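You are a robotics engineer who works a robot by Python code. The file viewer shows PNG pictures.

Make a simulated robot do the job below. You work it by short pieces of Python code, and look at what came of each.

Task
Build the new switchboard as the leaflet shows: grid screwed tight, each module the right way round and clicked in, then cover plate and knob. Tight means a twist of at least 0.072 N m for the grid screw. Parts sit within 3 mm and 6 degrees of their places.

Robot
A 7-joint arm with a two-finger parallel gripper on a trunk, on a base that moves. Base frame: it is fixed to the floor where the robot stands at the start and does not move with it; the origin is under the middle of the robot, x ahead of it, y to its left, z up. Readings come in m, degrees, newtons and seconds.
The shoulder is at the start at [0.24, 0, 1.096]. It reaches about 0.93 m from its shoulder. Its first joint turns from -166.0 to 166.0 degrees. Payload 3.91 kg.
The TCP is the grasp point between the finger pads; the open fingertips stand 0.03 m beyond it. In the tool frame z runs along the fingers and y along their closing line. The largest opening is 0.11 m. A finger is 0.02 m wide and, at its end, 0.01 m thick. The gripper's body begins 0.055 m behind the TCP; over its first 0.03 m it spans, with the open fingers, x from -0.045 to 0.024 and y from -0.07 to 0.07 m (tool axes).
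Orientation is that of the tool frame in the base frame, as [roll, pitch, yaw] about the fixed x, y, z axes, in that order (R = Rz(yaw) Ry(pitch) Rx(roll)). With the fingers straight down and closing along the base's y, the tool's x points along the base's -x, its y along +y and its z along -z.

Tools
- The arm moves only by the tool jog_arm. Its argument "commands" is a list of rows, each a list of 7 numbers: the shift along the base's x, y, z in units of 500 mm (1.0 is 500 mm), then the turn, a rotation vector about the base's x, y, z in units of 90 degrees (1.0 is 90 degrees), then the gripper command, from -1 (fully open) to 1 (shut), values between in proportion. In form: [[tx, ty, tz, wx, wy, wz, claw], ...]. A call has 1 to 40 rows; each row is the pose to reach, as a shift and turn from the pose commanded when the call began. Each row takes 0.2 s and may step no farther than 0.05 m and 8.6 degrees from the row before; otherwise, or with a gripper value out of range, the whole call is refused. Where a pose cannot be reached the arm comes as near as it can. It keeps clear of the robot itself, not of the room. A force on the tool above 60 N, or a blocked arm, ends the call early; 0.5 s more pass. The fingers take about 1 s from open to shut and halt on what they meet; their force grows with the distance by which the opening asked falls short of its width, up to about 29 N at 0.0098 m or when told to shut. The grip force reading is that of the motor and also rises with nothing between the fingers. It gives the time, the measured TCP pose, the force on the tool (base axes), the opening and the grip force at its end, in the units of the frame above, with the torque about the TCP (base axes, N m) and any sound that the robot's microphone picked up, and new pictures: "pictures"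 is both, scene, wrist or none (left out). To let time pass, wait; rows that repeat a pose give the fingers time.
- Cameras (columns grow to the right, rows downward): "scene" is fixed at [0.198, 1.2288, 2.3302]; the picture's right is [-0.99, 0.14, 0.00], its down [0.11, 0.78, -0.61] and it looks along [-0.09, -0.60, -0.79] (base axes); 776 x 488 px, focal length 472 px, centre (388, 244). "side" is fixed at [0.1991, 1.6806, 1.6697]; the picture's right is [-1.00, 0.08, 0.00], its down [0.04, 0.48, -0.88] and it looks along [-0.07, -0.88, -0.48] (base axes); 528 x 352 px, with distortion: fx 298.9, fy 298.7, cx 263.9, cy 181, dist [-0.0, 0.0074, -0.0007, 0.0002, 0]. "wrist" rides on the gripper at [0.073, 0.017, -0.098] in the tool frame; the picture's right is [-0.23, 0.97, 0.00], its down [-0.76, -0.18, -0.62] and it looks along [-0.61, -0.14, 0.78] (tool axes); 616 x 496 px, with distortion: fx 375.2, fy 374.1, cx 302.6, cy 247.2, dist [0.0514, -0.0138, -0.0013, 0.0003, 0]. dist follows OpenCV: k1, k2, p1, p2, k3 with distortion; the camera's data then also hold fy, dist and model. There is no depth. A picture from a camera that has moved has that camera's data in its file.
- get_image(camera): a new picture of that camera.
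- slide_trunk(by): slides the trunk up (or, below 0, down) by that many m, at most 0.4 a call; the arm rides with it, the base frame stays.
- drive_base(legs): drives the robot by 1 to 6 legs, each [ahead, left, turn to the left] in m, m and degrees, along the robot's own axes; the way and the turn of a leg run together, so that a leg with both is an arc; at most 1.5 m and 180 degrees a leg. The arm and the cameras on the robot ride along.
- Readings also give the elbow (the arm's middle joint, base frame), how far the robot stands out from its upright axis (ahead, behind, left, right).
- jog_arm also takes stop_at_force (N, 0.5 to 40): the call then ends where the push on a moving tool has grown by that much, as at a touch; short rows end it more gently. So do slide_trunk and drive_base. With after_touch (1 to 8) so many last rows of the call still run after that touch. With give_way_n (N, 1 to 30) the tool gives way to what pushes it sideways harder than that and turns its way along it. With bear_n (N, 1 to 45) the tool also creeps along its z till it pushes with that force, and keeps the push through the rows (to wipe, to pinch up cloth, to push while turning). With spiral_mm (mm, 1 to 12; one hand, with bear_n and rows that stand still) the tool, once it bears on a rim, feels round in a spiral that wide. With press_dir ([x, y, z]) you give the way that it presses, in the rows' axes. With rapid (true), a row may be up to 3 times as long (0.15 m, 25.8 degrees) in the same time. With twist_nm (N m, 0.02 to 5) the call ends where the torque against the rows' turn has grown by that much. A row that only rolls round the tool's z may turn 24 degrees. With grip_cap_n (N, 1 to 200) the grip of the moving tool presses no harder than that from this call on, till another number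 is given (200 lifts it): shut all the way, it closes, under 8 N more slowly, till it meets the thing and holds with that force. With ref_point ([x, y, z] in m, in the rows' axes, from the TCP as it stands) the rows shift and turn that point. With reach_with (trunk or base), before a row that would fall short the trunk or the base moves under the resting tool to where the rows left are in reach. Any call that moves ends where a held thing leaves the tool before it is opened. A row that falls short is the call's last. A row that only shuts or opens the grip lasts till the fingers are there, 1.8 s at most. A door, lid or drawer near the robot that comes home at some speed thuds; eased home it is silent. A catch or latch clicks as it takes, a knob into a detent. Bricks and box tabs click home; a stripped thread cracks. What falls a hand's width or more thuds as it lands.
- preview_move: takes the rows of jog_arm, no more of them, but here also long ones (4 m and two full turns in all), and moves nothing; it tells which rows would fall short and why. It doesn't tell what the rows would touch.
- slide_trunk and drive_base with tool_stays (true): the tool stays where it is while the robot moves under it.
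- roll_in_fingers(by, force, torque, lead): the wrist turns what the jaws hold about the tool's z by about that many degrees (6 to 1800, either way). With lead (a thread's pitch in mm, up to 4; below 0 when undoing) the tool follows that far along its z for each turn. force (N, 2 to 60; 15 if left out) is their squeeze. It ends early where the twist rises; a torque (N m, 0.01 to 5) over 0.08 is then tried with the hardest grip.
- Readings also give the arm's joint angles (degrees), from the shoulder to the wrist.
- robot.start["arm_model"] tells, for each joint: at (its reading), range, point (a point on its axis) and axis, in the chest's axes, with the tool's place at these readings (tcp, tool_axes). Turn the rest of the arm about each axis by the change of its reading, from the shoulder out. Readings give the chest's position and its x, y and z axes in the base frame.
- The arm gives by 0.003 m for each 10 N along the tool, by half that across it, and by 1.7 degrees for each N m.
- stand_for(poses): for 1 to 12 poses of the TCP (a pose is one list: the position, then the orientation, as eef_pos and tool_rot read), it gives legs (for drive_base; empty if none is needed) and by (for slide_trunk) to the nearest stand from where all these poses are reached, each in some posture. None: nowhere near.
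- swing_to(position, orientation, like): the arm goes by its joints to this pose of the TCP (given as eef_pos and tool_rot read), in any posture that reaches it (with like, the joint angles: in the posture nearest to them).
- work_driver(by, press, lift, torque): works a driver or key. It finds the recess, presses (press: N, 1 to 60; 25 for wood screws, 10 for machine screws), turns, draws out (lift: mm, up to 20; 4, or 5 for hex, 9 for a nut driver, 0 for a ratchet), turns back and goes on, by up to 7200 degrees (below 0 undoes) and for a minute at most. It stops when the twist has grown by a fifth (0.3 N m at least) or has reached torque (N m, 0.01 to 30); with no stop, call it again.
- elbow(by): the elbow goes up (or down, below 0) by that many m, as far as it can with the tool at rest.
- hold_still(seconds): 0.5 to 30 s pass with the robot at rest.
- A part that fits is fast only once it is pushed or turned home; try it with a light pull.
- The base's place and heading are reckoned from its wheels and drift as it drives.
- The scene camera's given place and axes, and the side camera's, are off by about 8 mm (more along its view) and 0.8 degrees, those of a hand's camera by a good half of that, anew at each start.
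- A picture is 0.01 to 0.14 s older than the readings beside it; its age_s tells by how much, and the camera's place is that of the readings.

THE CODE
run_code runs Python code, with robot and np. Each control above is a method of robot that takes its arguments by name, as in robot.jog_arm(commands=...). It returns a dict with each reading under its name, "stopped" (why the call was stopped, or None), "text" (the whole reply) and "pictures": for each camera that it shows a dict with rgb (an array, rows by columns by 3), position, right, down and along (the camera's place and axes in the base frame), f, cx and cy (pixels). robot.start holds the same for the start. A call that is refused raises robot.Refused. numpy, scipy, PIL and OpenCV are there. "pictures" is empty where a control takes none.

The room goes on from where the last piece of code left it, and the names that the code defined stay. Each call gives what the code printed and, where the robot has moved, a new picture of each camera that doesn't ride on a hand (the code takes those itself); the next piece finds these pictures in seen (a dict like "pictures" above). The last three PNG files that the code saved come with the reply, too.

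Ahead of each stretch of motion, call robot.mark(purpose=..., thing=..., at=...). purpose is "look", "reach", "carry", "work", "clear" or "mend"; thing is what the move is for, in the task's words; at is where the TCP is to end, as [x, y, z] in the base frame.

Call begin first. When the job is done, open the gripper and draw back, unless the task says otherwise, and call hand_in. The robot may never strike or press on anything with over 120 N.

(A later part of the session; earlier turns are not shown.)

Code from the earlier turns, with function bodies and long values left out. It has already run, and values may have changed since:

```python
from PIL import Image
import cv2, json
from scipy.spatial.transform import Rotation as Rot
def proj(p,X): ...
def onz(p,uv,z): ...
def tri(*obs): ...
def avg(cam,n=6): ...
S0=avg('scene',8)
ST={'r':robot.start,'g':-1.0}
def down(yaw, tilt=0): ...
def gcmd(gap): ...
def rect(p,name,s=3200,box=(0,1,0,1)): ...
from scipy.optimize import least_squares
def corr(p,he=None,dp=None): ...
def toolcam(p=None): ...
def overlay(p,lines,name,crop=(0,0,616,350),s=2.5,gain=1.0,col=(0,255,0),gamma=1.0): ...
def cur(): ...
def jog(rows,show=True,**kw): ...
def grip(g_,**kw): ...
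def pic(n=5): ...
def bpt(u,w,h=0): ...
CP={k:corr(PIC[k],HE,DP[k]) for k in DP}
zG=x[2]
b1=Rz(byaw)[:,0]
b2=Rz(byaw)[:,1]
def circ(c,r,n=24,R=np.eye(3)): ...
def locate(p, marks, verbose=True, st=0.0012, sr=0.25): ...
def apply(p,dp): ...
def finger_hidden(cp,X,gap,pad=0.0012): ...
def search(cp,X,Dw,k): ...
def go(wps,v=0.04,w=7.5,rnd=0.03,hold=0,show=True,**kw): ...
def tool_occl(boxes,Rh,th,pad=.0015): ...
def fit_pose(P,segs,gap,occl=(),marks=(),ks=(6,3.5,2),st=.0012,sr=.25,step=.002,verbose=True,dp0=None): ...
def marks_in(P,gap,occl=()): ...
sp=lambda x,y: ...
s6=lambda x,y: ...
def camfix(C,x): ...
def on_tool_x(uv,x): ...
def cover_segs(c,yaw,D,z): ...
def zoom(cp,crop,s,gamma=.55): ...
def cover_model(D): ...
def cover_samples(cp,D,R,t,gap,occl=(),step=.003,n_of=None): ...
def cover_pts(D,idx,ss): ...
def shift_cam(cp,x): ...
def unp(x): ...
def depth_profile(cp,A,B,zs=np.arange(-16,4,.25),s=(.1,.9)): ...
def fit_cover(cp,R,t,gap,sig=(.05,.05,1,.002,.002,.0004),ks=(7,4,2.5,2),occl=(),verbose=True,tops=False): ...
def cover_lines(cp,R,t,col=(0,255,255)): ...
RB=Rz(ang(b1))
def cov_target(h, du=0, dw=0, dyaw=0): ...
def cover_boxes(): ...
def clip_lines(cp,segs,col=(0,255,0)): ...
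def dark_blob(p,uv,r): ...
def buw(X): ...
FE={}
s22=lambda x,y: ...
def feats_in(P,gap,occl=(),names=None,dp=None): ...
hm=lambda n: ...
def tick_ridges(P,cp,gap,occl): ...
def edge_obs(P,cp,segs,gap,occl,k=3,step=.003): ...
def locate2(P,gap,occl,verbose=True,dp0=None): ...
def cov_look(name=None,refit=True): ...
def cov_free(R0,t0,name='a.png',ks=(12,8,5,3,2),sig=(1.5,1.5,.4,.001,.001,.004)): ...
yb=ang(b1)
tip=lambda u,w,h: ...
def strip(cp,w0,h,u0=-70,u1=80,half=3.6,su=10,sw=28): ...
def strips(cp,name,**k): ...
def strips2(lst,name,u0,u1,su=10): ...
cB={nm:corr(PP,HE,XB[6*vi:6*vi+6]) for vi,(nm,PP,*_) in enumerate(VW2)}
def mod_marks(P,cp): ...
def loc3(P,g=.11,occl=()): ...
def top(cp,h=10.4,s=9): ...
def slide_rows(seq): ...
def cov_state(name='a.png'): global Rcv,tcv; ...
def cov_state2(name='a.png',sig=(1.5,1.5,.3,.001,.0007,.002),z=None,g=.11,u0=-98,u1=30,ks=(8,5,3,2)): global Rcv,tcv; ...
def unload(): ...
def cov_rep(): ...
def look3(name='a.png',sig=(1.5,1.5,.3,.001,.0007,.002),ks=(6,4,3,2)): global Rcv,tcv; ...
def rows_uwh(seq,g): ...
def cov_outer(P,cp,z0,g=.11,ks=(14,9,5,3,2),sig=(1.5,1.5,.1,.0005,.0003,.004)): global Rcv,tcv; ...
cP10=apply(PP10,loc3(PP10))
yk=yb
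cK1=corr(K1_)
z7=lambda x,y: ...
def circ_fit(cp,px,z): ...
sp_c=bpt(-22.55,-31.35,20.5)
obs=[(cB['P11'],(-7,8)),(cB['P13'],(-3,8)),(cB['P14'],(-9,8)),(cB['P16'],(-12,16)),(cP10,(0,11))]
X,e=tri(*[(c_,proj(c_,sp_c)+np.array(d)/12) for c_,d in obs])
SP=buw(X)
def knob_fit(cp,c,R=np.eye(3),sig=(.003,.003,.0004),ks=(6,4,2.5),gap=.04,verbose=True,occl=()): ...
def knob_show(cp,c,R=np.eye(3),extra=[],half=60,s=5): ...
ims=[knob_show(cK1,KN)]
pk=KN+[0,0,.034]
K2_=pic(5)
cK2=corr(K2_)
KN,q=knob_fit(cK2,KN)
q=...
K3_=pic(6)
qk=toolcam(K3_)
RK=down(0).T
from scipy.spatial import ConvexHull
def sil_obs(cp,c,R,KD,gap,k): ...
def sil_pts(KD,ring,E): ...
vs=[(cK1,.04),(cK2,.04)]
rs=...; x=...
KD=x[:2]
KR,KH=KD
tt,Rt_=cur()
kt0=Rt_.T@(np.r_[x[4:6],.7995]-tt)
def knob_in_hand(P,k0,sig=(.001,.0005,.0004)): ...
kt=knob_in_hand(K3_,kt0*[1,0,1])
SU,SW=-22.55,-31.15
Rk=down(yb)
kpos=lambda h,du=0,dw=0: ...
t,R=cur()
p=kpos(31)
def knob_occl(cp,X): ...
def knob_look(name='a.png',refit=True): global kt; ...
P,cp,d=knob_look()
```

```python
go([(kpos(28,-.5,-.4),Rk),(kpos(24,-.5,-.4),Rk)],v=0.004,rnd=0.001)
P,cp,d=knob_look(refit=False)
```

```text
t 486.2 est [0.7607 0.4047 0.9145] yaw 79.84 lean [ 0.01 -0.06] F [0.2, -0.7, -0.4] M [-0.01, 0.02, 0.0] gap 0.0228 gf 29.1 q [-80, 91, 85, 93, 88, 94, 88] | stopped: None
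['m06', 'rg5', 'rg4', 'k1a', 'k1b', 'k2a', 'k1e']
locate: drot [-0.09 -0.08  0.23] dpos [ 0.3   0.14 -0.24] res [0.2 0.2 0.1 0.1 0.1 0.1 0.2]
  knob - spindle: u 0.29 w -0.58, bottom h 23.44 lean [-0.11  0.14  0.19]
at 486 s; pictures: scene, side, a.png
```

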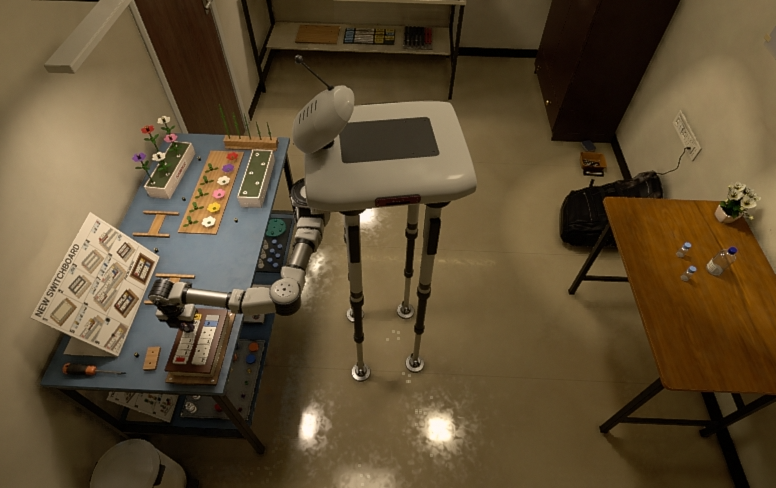

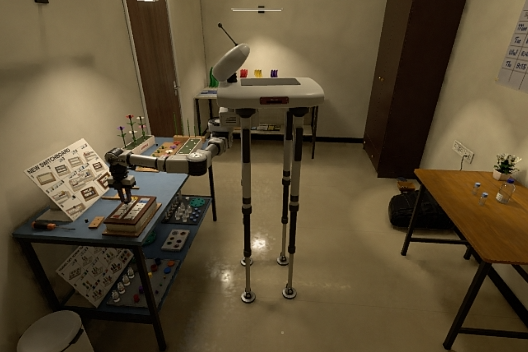

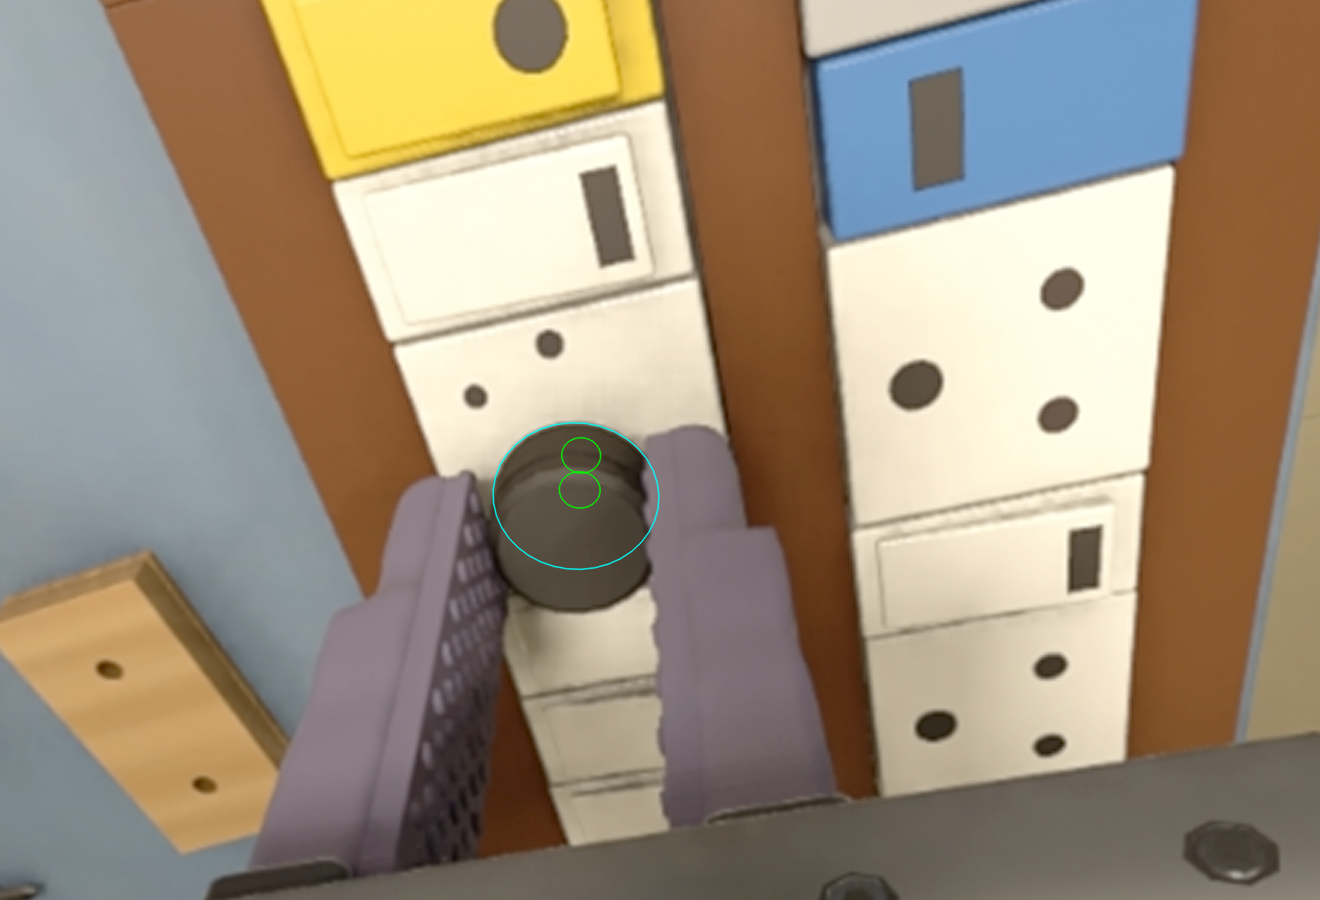

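```python
robot.mark(purpose='work',thing='knob',at=kpos(11.5).tolist())
r=go([(kpos(22,0.1,0),Rk),(kpos(5,0.1,0),Rk)],v=0.0025,rnd=0.0005,stop_at_force=16)
P,cp,d=knob_look()
```

```text
t 488.0 est [0.7608 0.4046 0.9043] yaw 79.85 lean [-0.07  0.42] F [-0.9, 0.3, 14.3] M [-0.03, 0.04, -0.02] gap 0.0228 gf 29.1 q [-80, 91, 86, 93, 90, 94, 87] | stopped: None
   > heard: snap
  knob in hand [-0.67 -0.07 36.37] n 64 err 0.35
['rg5', 'k1a', 'k1b', 'k2a', 'k1e']
locate: drot [-0.15 -0.12  0.13] dpos [-0.35 -0.5  -0.64] res [0.2 0.1 0.1 0.1 0.1]
  knob - spindle: u -0.26 w -0.10, bottom h 12.81 lean [-0.01 -0.27  0.11]
at 488 s; pictures: scene, side, a.png
```

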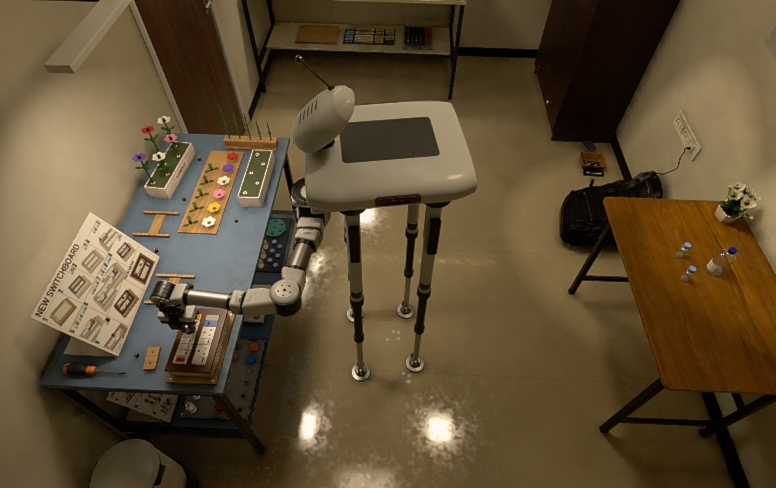

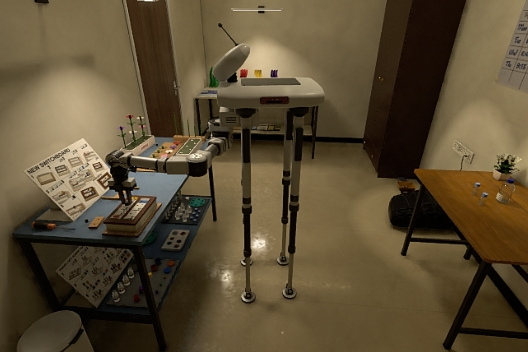

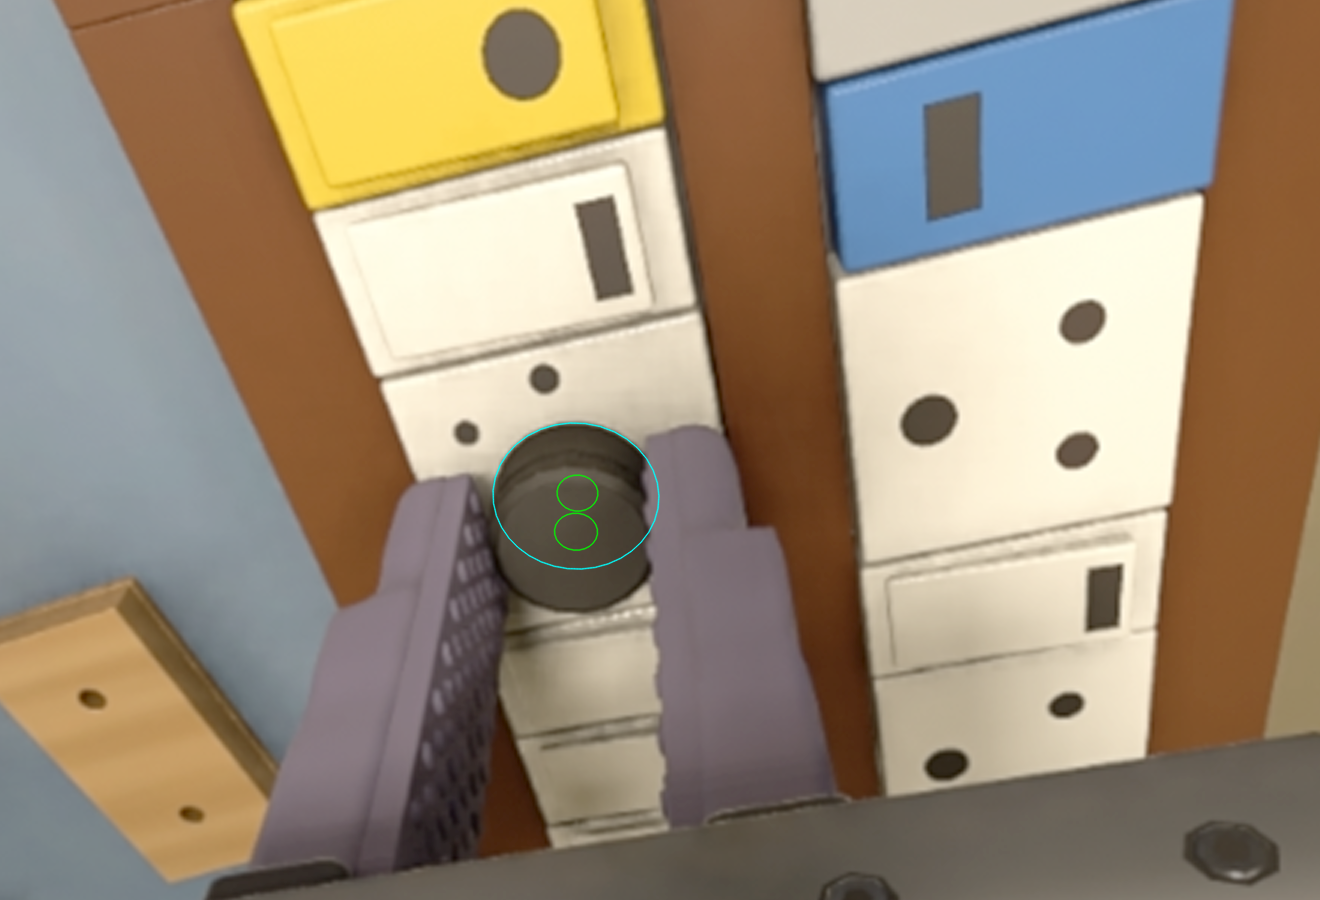

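```python
dz=(ST['r']['force'][2]*.49+2.2)*1e-3
jog([[0,0,dz*.6/.5,0,0,0,1],[0,0,dz/.5,0,0,0,1],[0,0,dz/.5,0,0,0,1]])
P,cp,d=knob_look()
```

```text
t 488.7 est [0.7607 0.4047 0.9041] yaw 79.81 lean [-0.17  0.31] F [-0.4, 0.4, -1.7] M [0.0, 0.01, -0.02] gap 0.0228 gf 28.9 q [-80, 91, 86, 93, 89, 94, 87] | stopped: None
  knob in hand [-0.66 -0.05 36.36] n 63 err 0.34
['rg5', 'k1a', 'k1b', 'k2a', 'k1e']
locate: drot [-0.1  -0.09  0.15] dpos [-0.23 -0.58 -0.41] res [0.1 0.1 0.1 0.1 0.1]
  knob - spindle: u -0.23 w -0.10, bottom h 12.85 lean [ 0.12 -0.2   0.07]
at 489 s; pictures: scene, side, a.png
```

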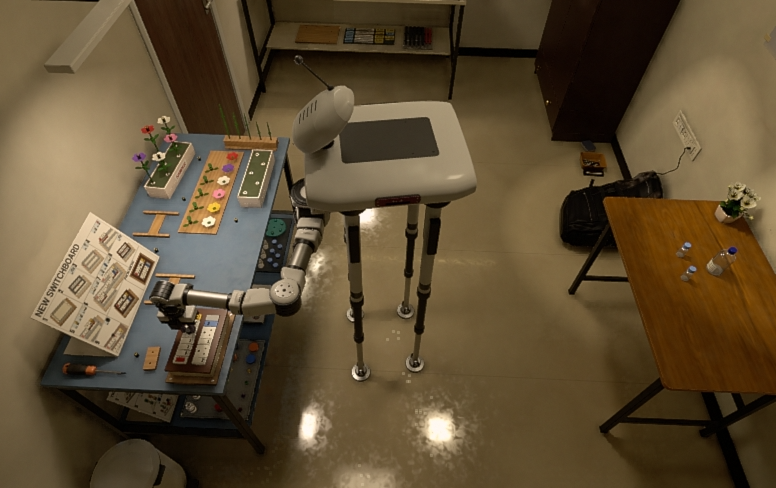

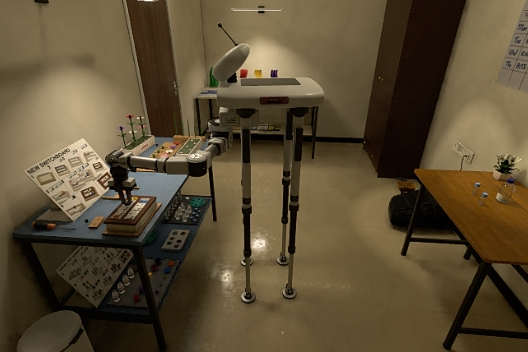

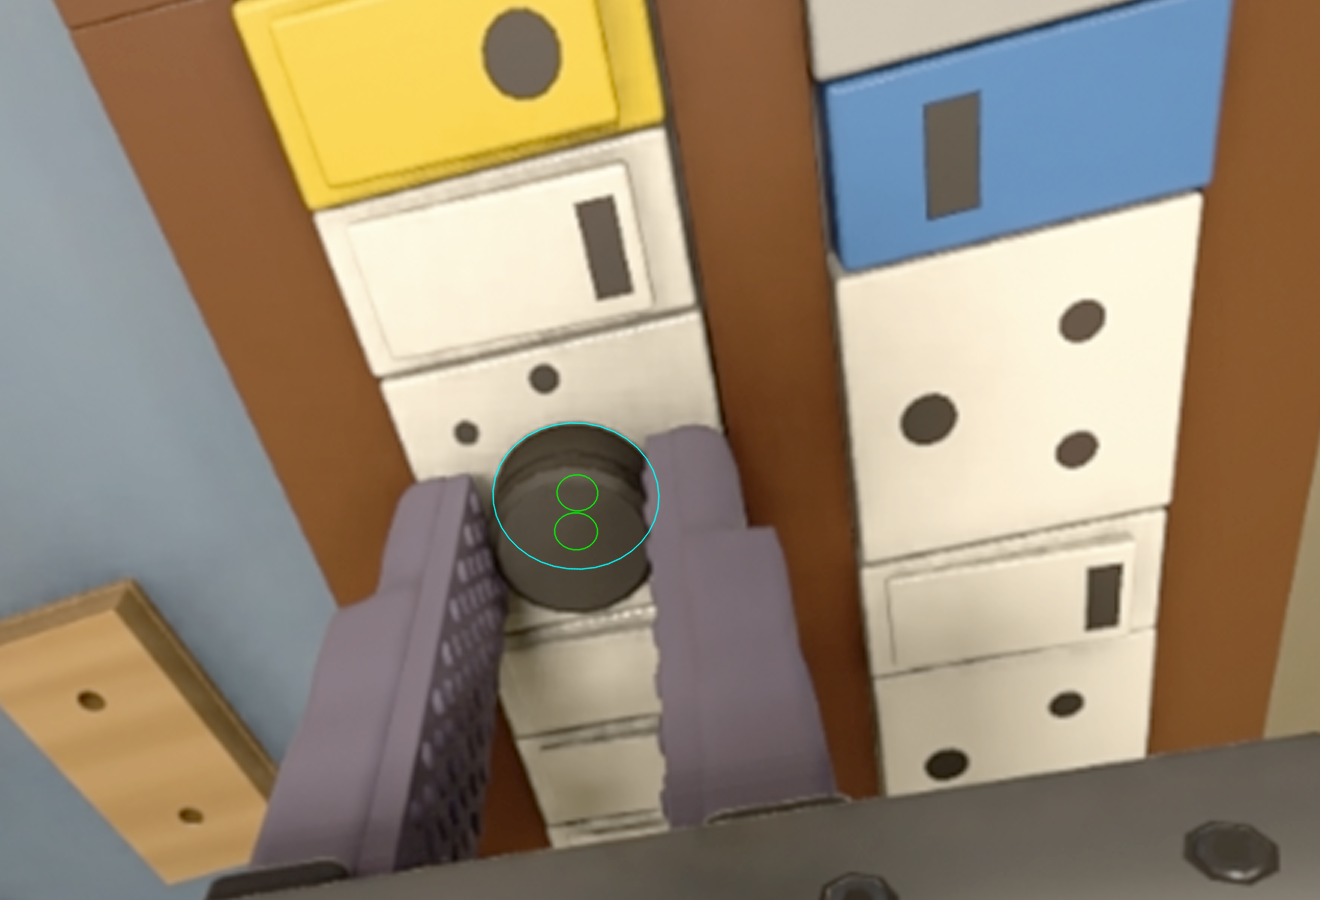

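```python
t,R=cur();pe=bpt(-65,0,190)
robot.mark(purpose='clear',thing='knob',at=pe.tolist())
jog([[0,0,0,0,0,0,gcmd(.036)]],show=False)
go([(t+[0,0,.04],None,gcmd(.05)),(pe,down(yb),-1)],v=0.04,rnd=0.02)
PZ=pic(10);cZ=corr(PZ)
o=feats_in(PZ,.11,[]);print(list(o))
if len(o)>3: cZ=apply(PZ,locate(PZ,[(bpt(*FE[k][0]),v) for k,v in o.items() if k not in('m03','m13','k2e','k2b','usb')],True,st=.002,sr=.25))
overlay(cZ,[],'a.png',gamma=.75)
s=6;us=np.arange(135,-135,-1/s);ws=np.arange(-95,95,1/s);Ug,Wg=np.meshgrid(us,ws);X=bpt(0,0,10)+(Ug[...,None]*b1+Wg[...,None]*b2)*1e-3
uv=proj(cZ,X.reshape(-1,3)).reshape(*Ug.shape,2).astype(np.float32);Image.fromarray(cv2.remap(cZ['rgb'].astype(np.uint8),uv[...,0],uv[...,1],cv2.INTER_CUBIC)).save('b.png')
cov_outer(PZ,cZ,7.7,ks=(4,3,2),sig=(1,1,.5,.001,.001,.001))
rect(CP['L3'],'c.png',s=3800);
```

```text
t 491.0 est [0.7195 0.3682 1.0479] yaw 79.79 lean [-0.3   0.25] F [-0.6, 0.3, 0.2] M [-0.01, 0.0, -0.02] gap 0.1097 gf 0.0 q [-84, 104, 76, 99, 74, 102, 82] | stopped: None
['m06', 'rg5', 'rg4', 'rg3', 'usb', 'k1a', 'k1b', 'm13', 'k2a', 'k1e', 'k2e', 'k2b', 'm03']
locate: drot [-0.09 -0.04  0.2 ] dpos [-0.77 -1.37  0.74] res [0.1 0.2 0.1 0.1 0.  0.1 0.  0.1]
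 cover fit: n 334 inl 0.90 d [-1.05 -0.18  2.54] rot [-1.23 -0.21 -0.42] {'o0': (-0.0, 115), 'o1': (-0.0, 73), 'o2': (-0.0, 107), 'o3_': (-0.3, 39)}
  cover [-0.36  0.9  10.24] rot [-0.42  1.17 -0.42] tips [-67.49   3.28 163.31]
at 491 s; pictures: scene, side, a.png, b.png, c.png
```

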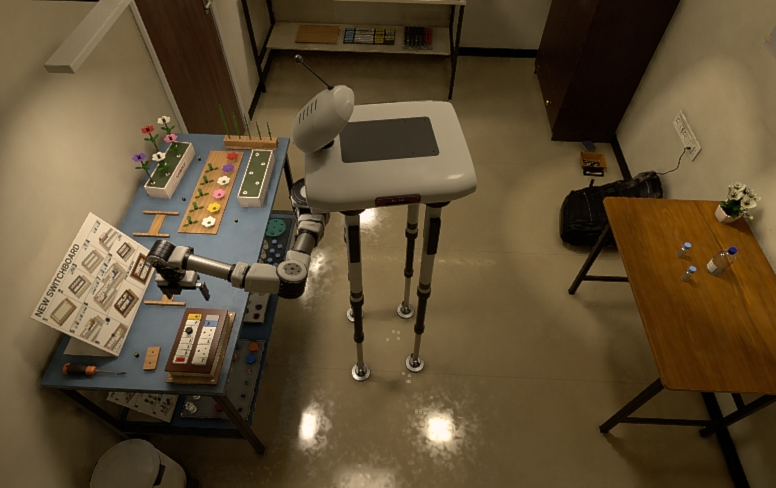

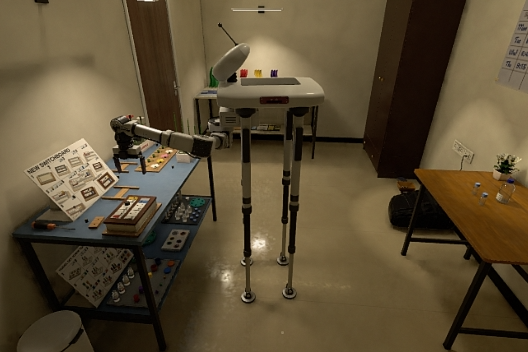

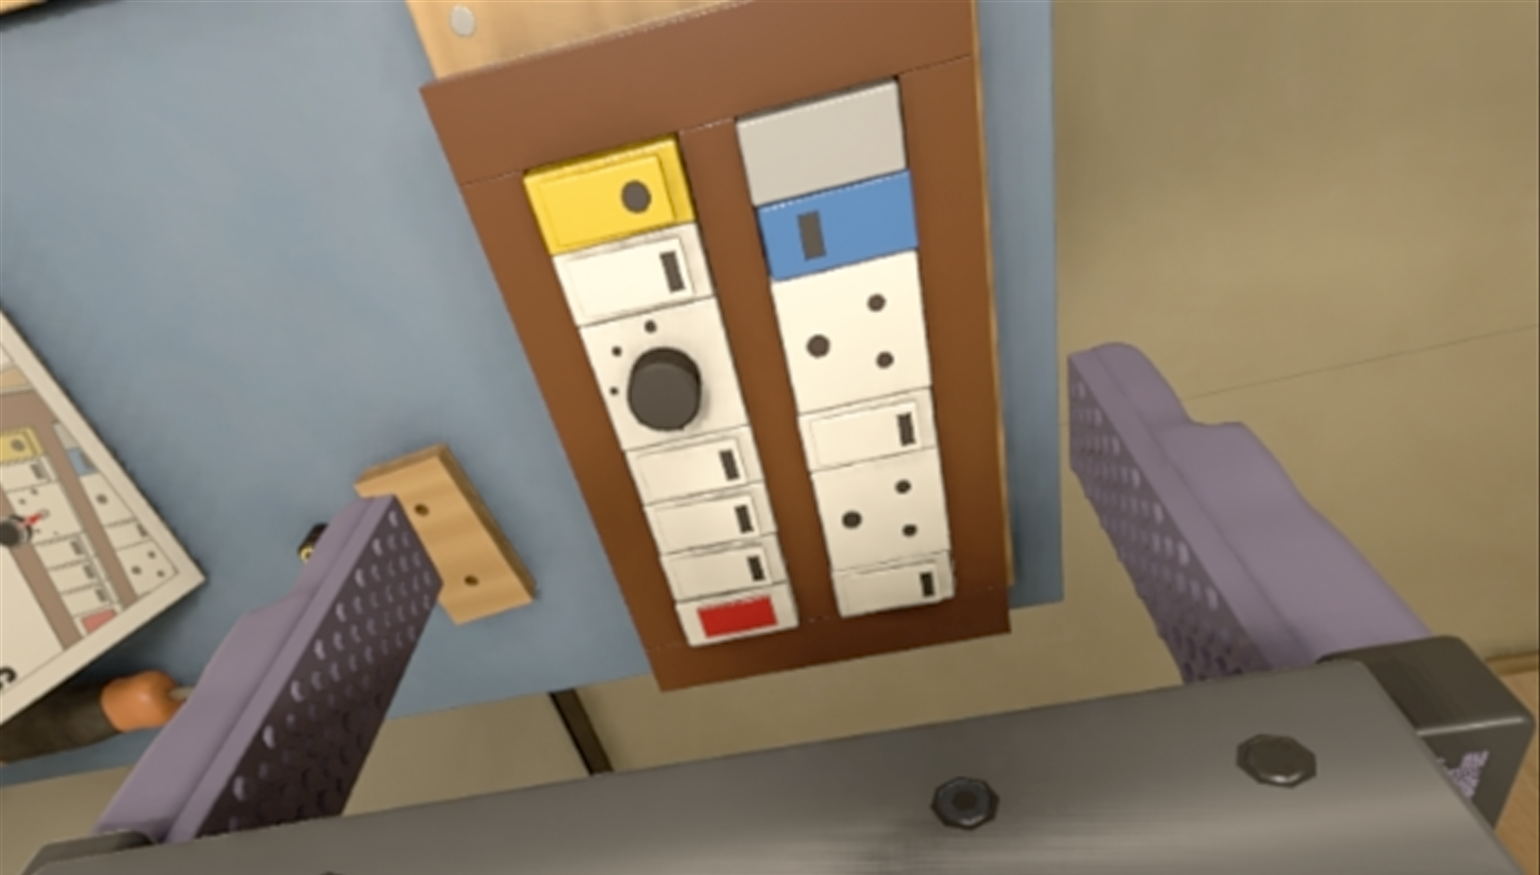

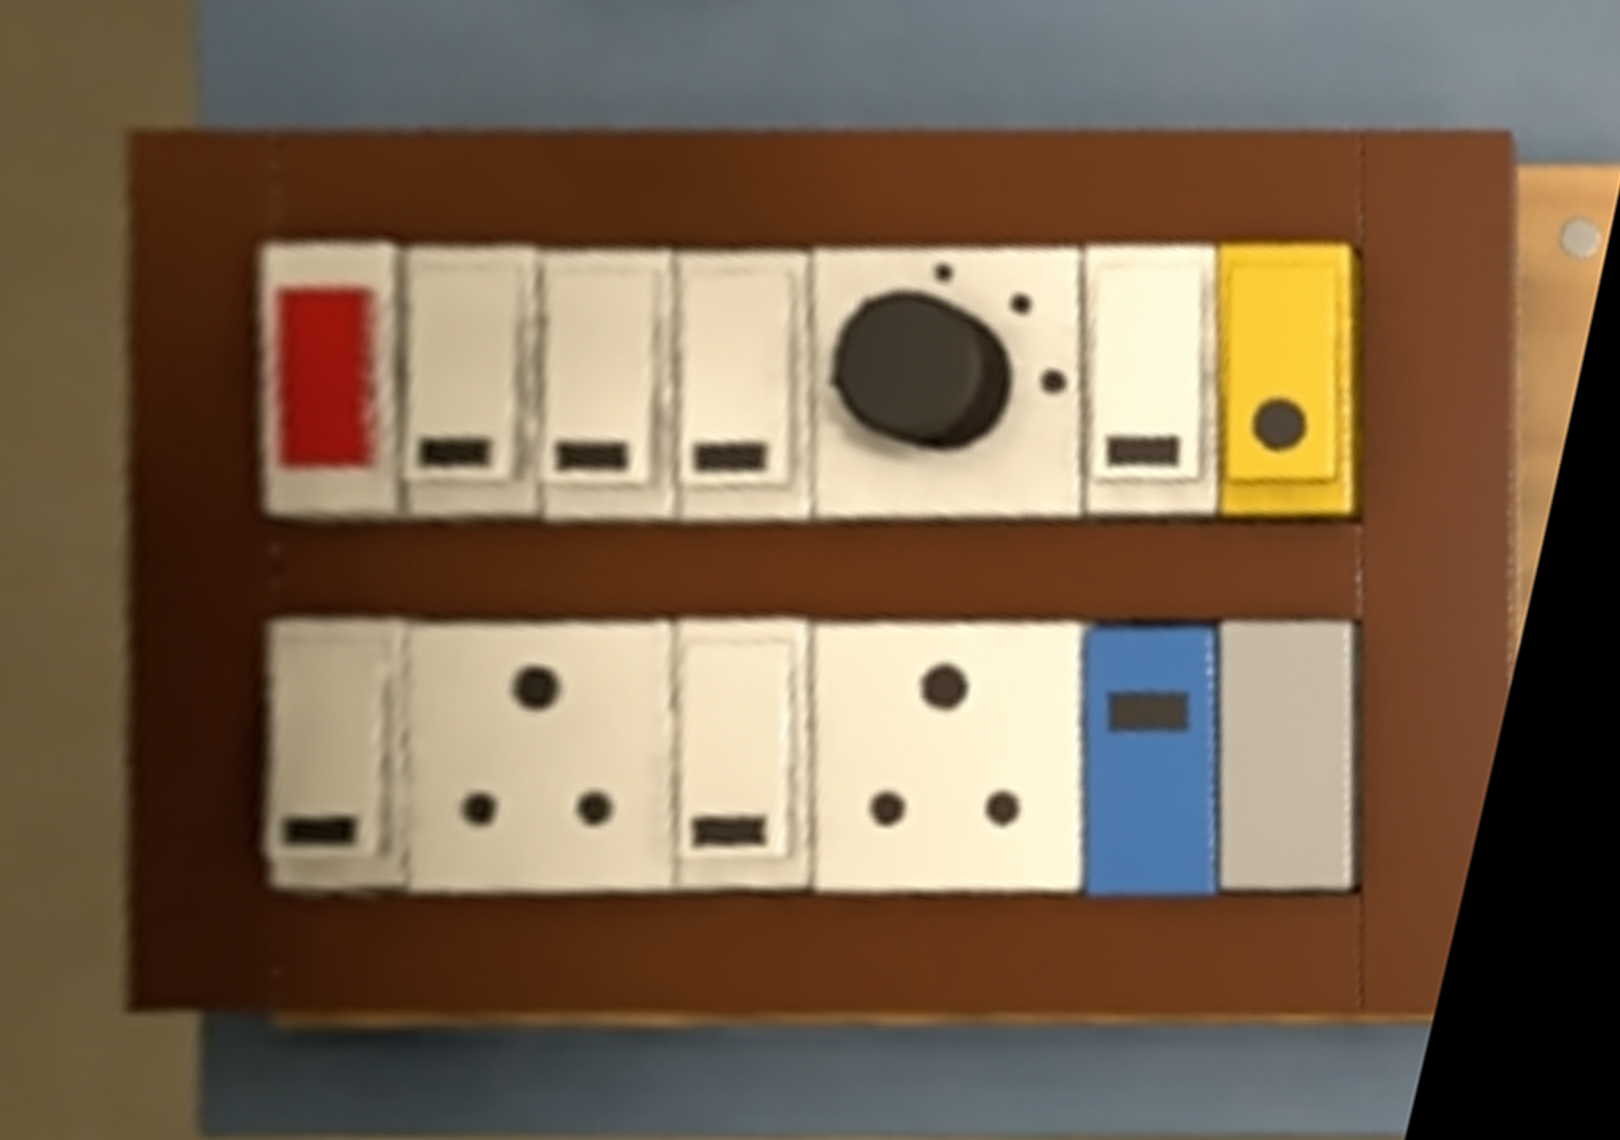

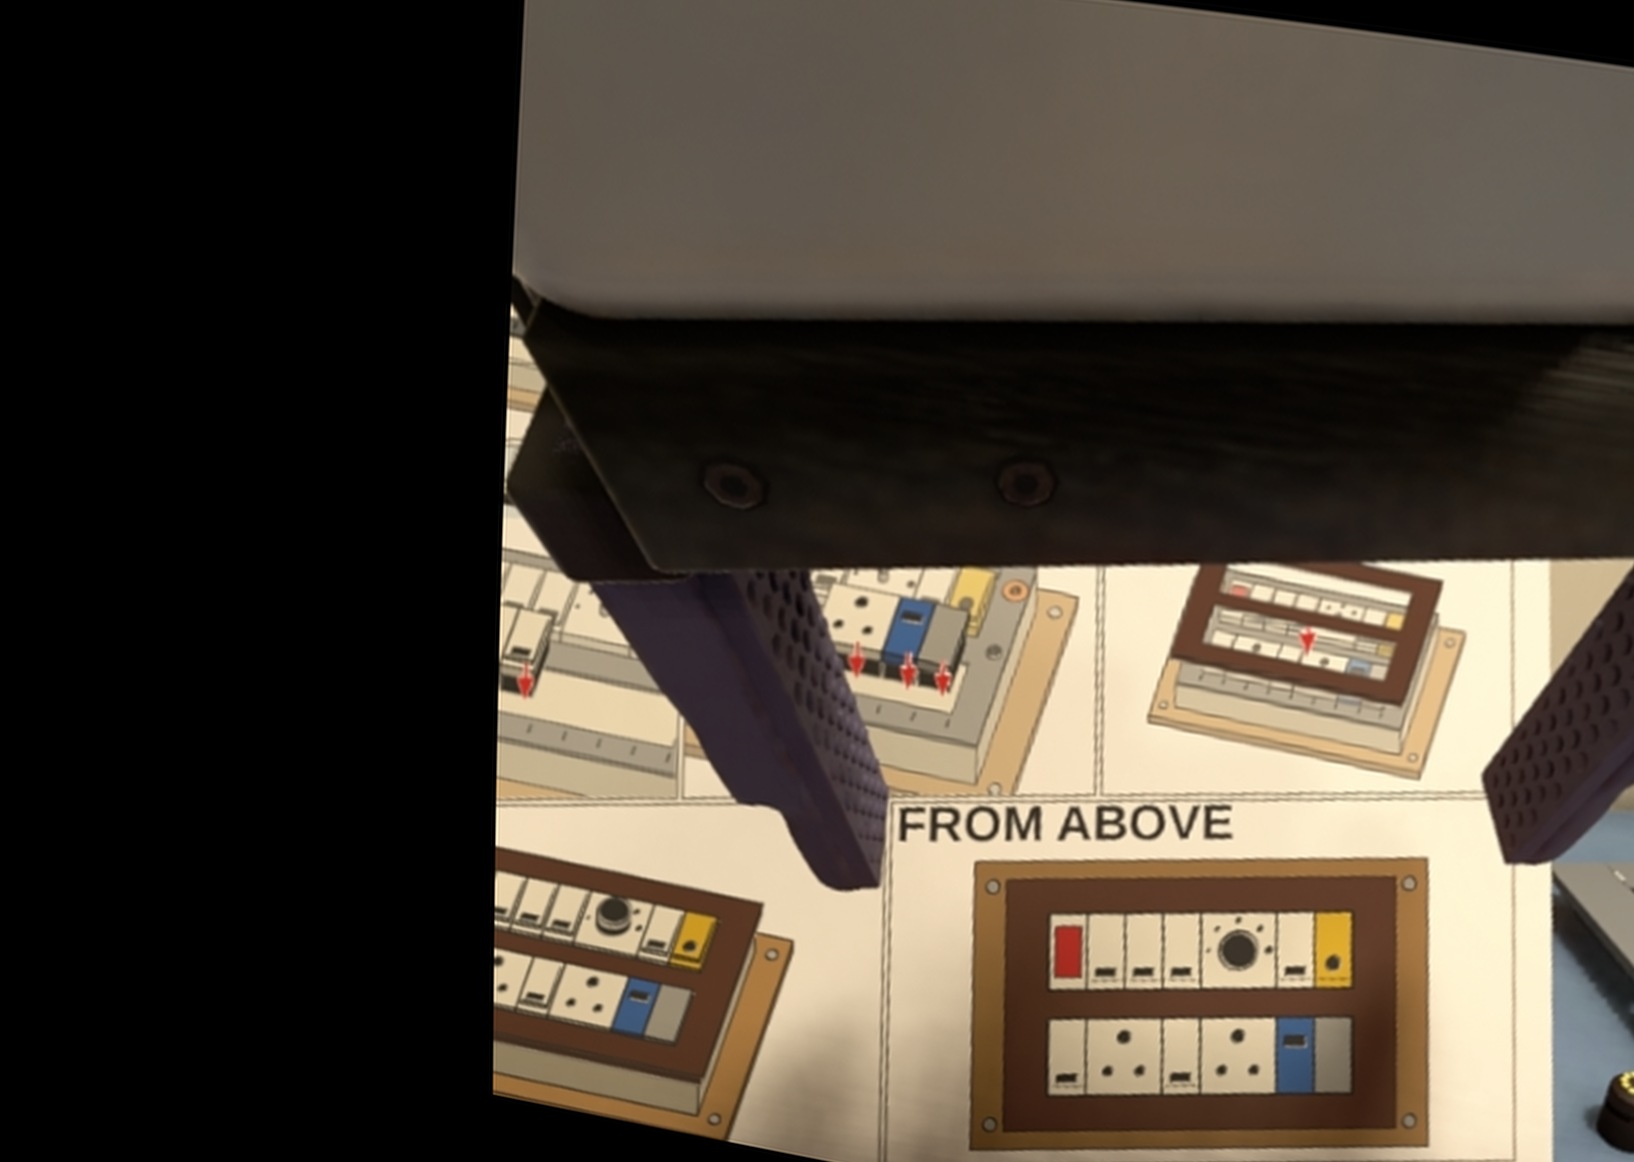

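```python
def outer_w(cp,h=7.6):
    out={}
    for s in(-1,1):
        for ua,ub in((-112,-80),(-80,-40),(-40,0),(0,40),(40,80),(80,112)):
            X,tg,nr=edge_obs(None,cp,[(bpt(ua,s*74.1,h),bpt(ub,s*74.1,h),'')],gg,[],k=5,step=.002)
            if len(X)>5: out[(s,ua)]=round(float(np.median([buw(onz(cp,q,zG+h*1e-3))[1] for q in tg])),2)
    return out
gg=.11;print('pressed ',outer_w(cP10))
gg=.0228;print('at knob ',outer_w(cp), buw(cp['position']).round(0))
gg=.11;print('final   ',outer_w(cZ))
S9=avg('scene',10)
cr=lambda p:cv2.resize(p['rgb'][110:400,30:300].astype(np.uint8),None,fx=3.4,fy=3.4,interpolation=cv2.INTER_CUBIC)
Image.fromarray(np.hstack([cr(S0),cr(S9)])).save('a.png')
```

```text
pressed  {(-1, -80): -73.87, (-1, -40): -73.88, (-1, 40): -73.86, (1, -40): 73.93}
at knob  {(-1, -112): -74.12, (-1, -80): -74.13, (-1, -40): -74.13, (1, -80): 74.15, (1, -40): 74.09, (1, 0): 74.03} [-102.   -9.  157.]
final    {(-1, -112): -74.06, (-1, -80): -74.01, (-1, -40): -73.94, (-1, 0): -73.99, (-1, 40): -73.95, (-1, 80): -74.04, (1, -112): 75.98, (1, -80): 76.02, (1, -40): 76.12, (1, 0): 76.13, (1, 40): 76.4, (1, 80): 74.05}
at 491 s; pictures: a.png
```

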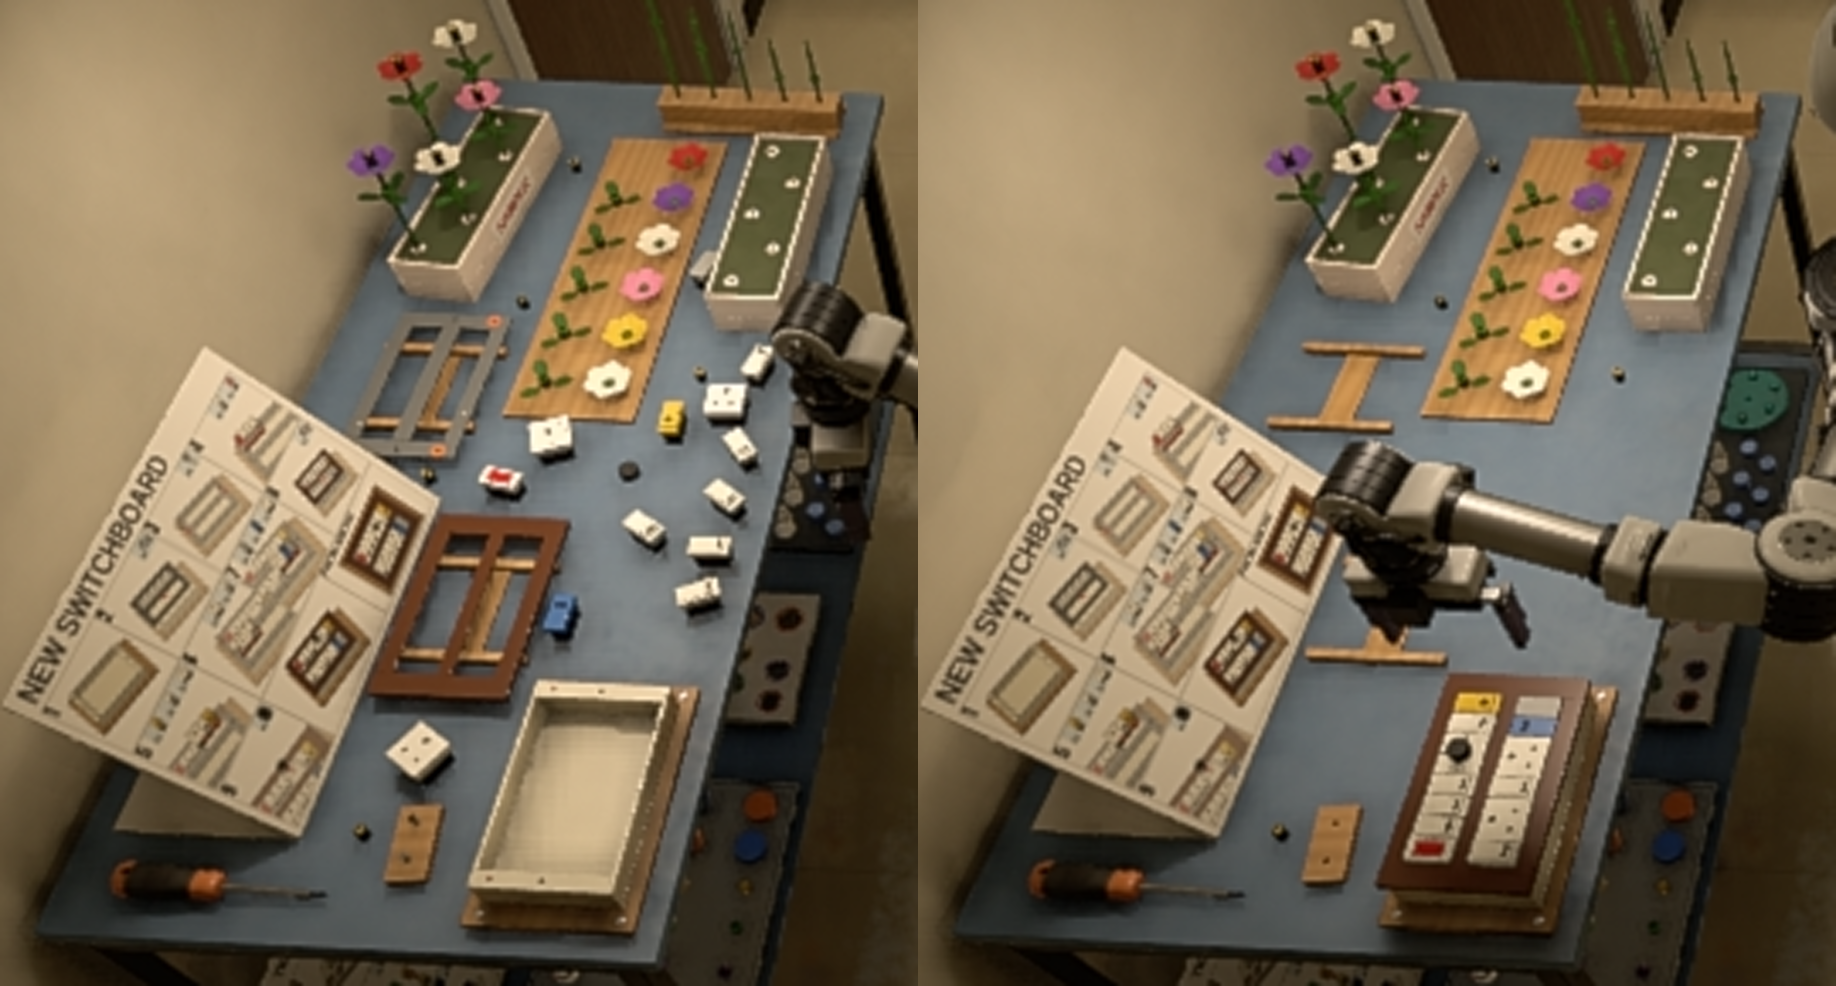

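Request:
hand_in()

```text
Handed in.
```

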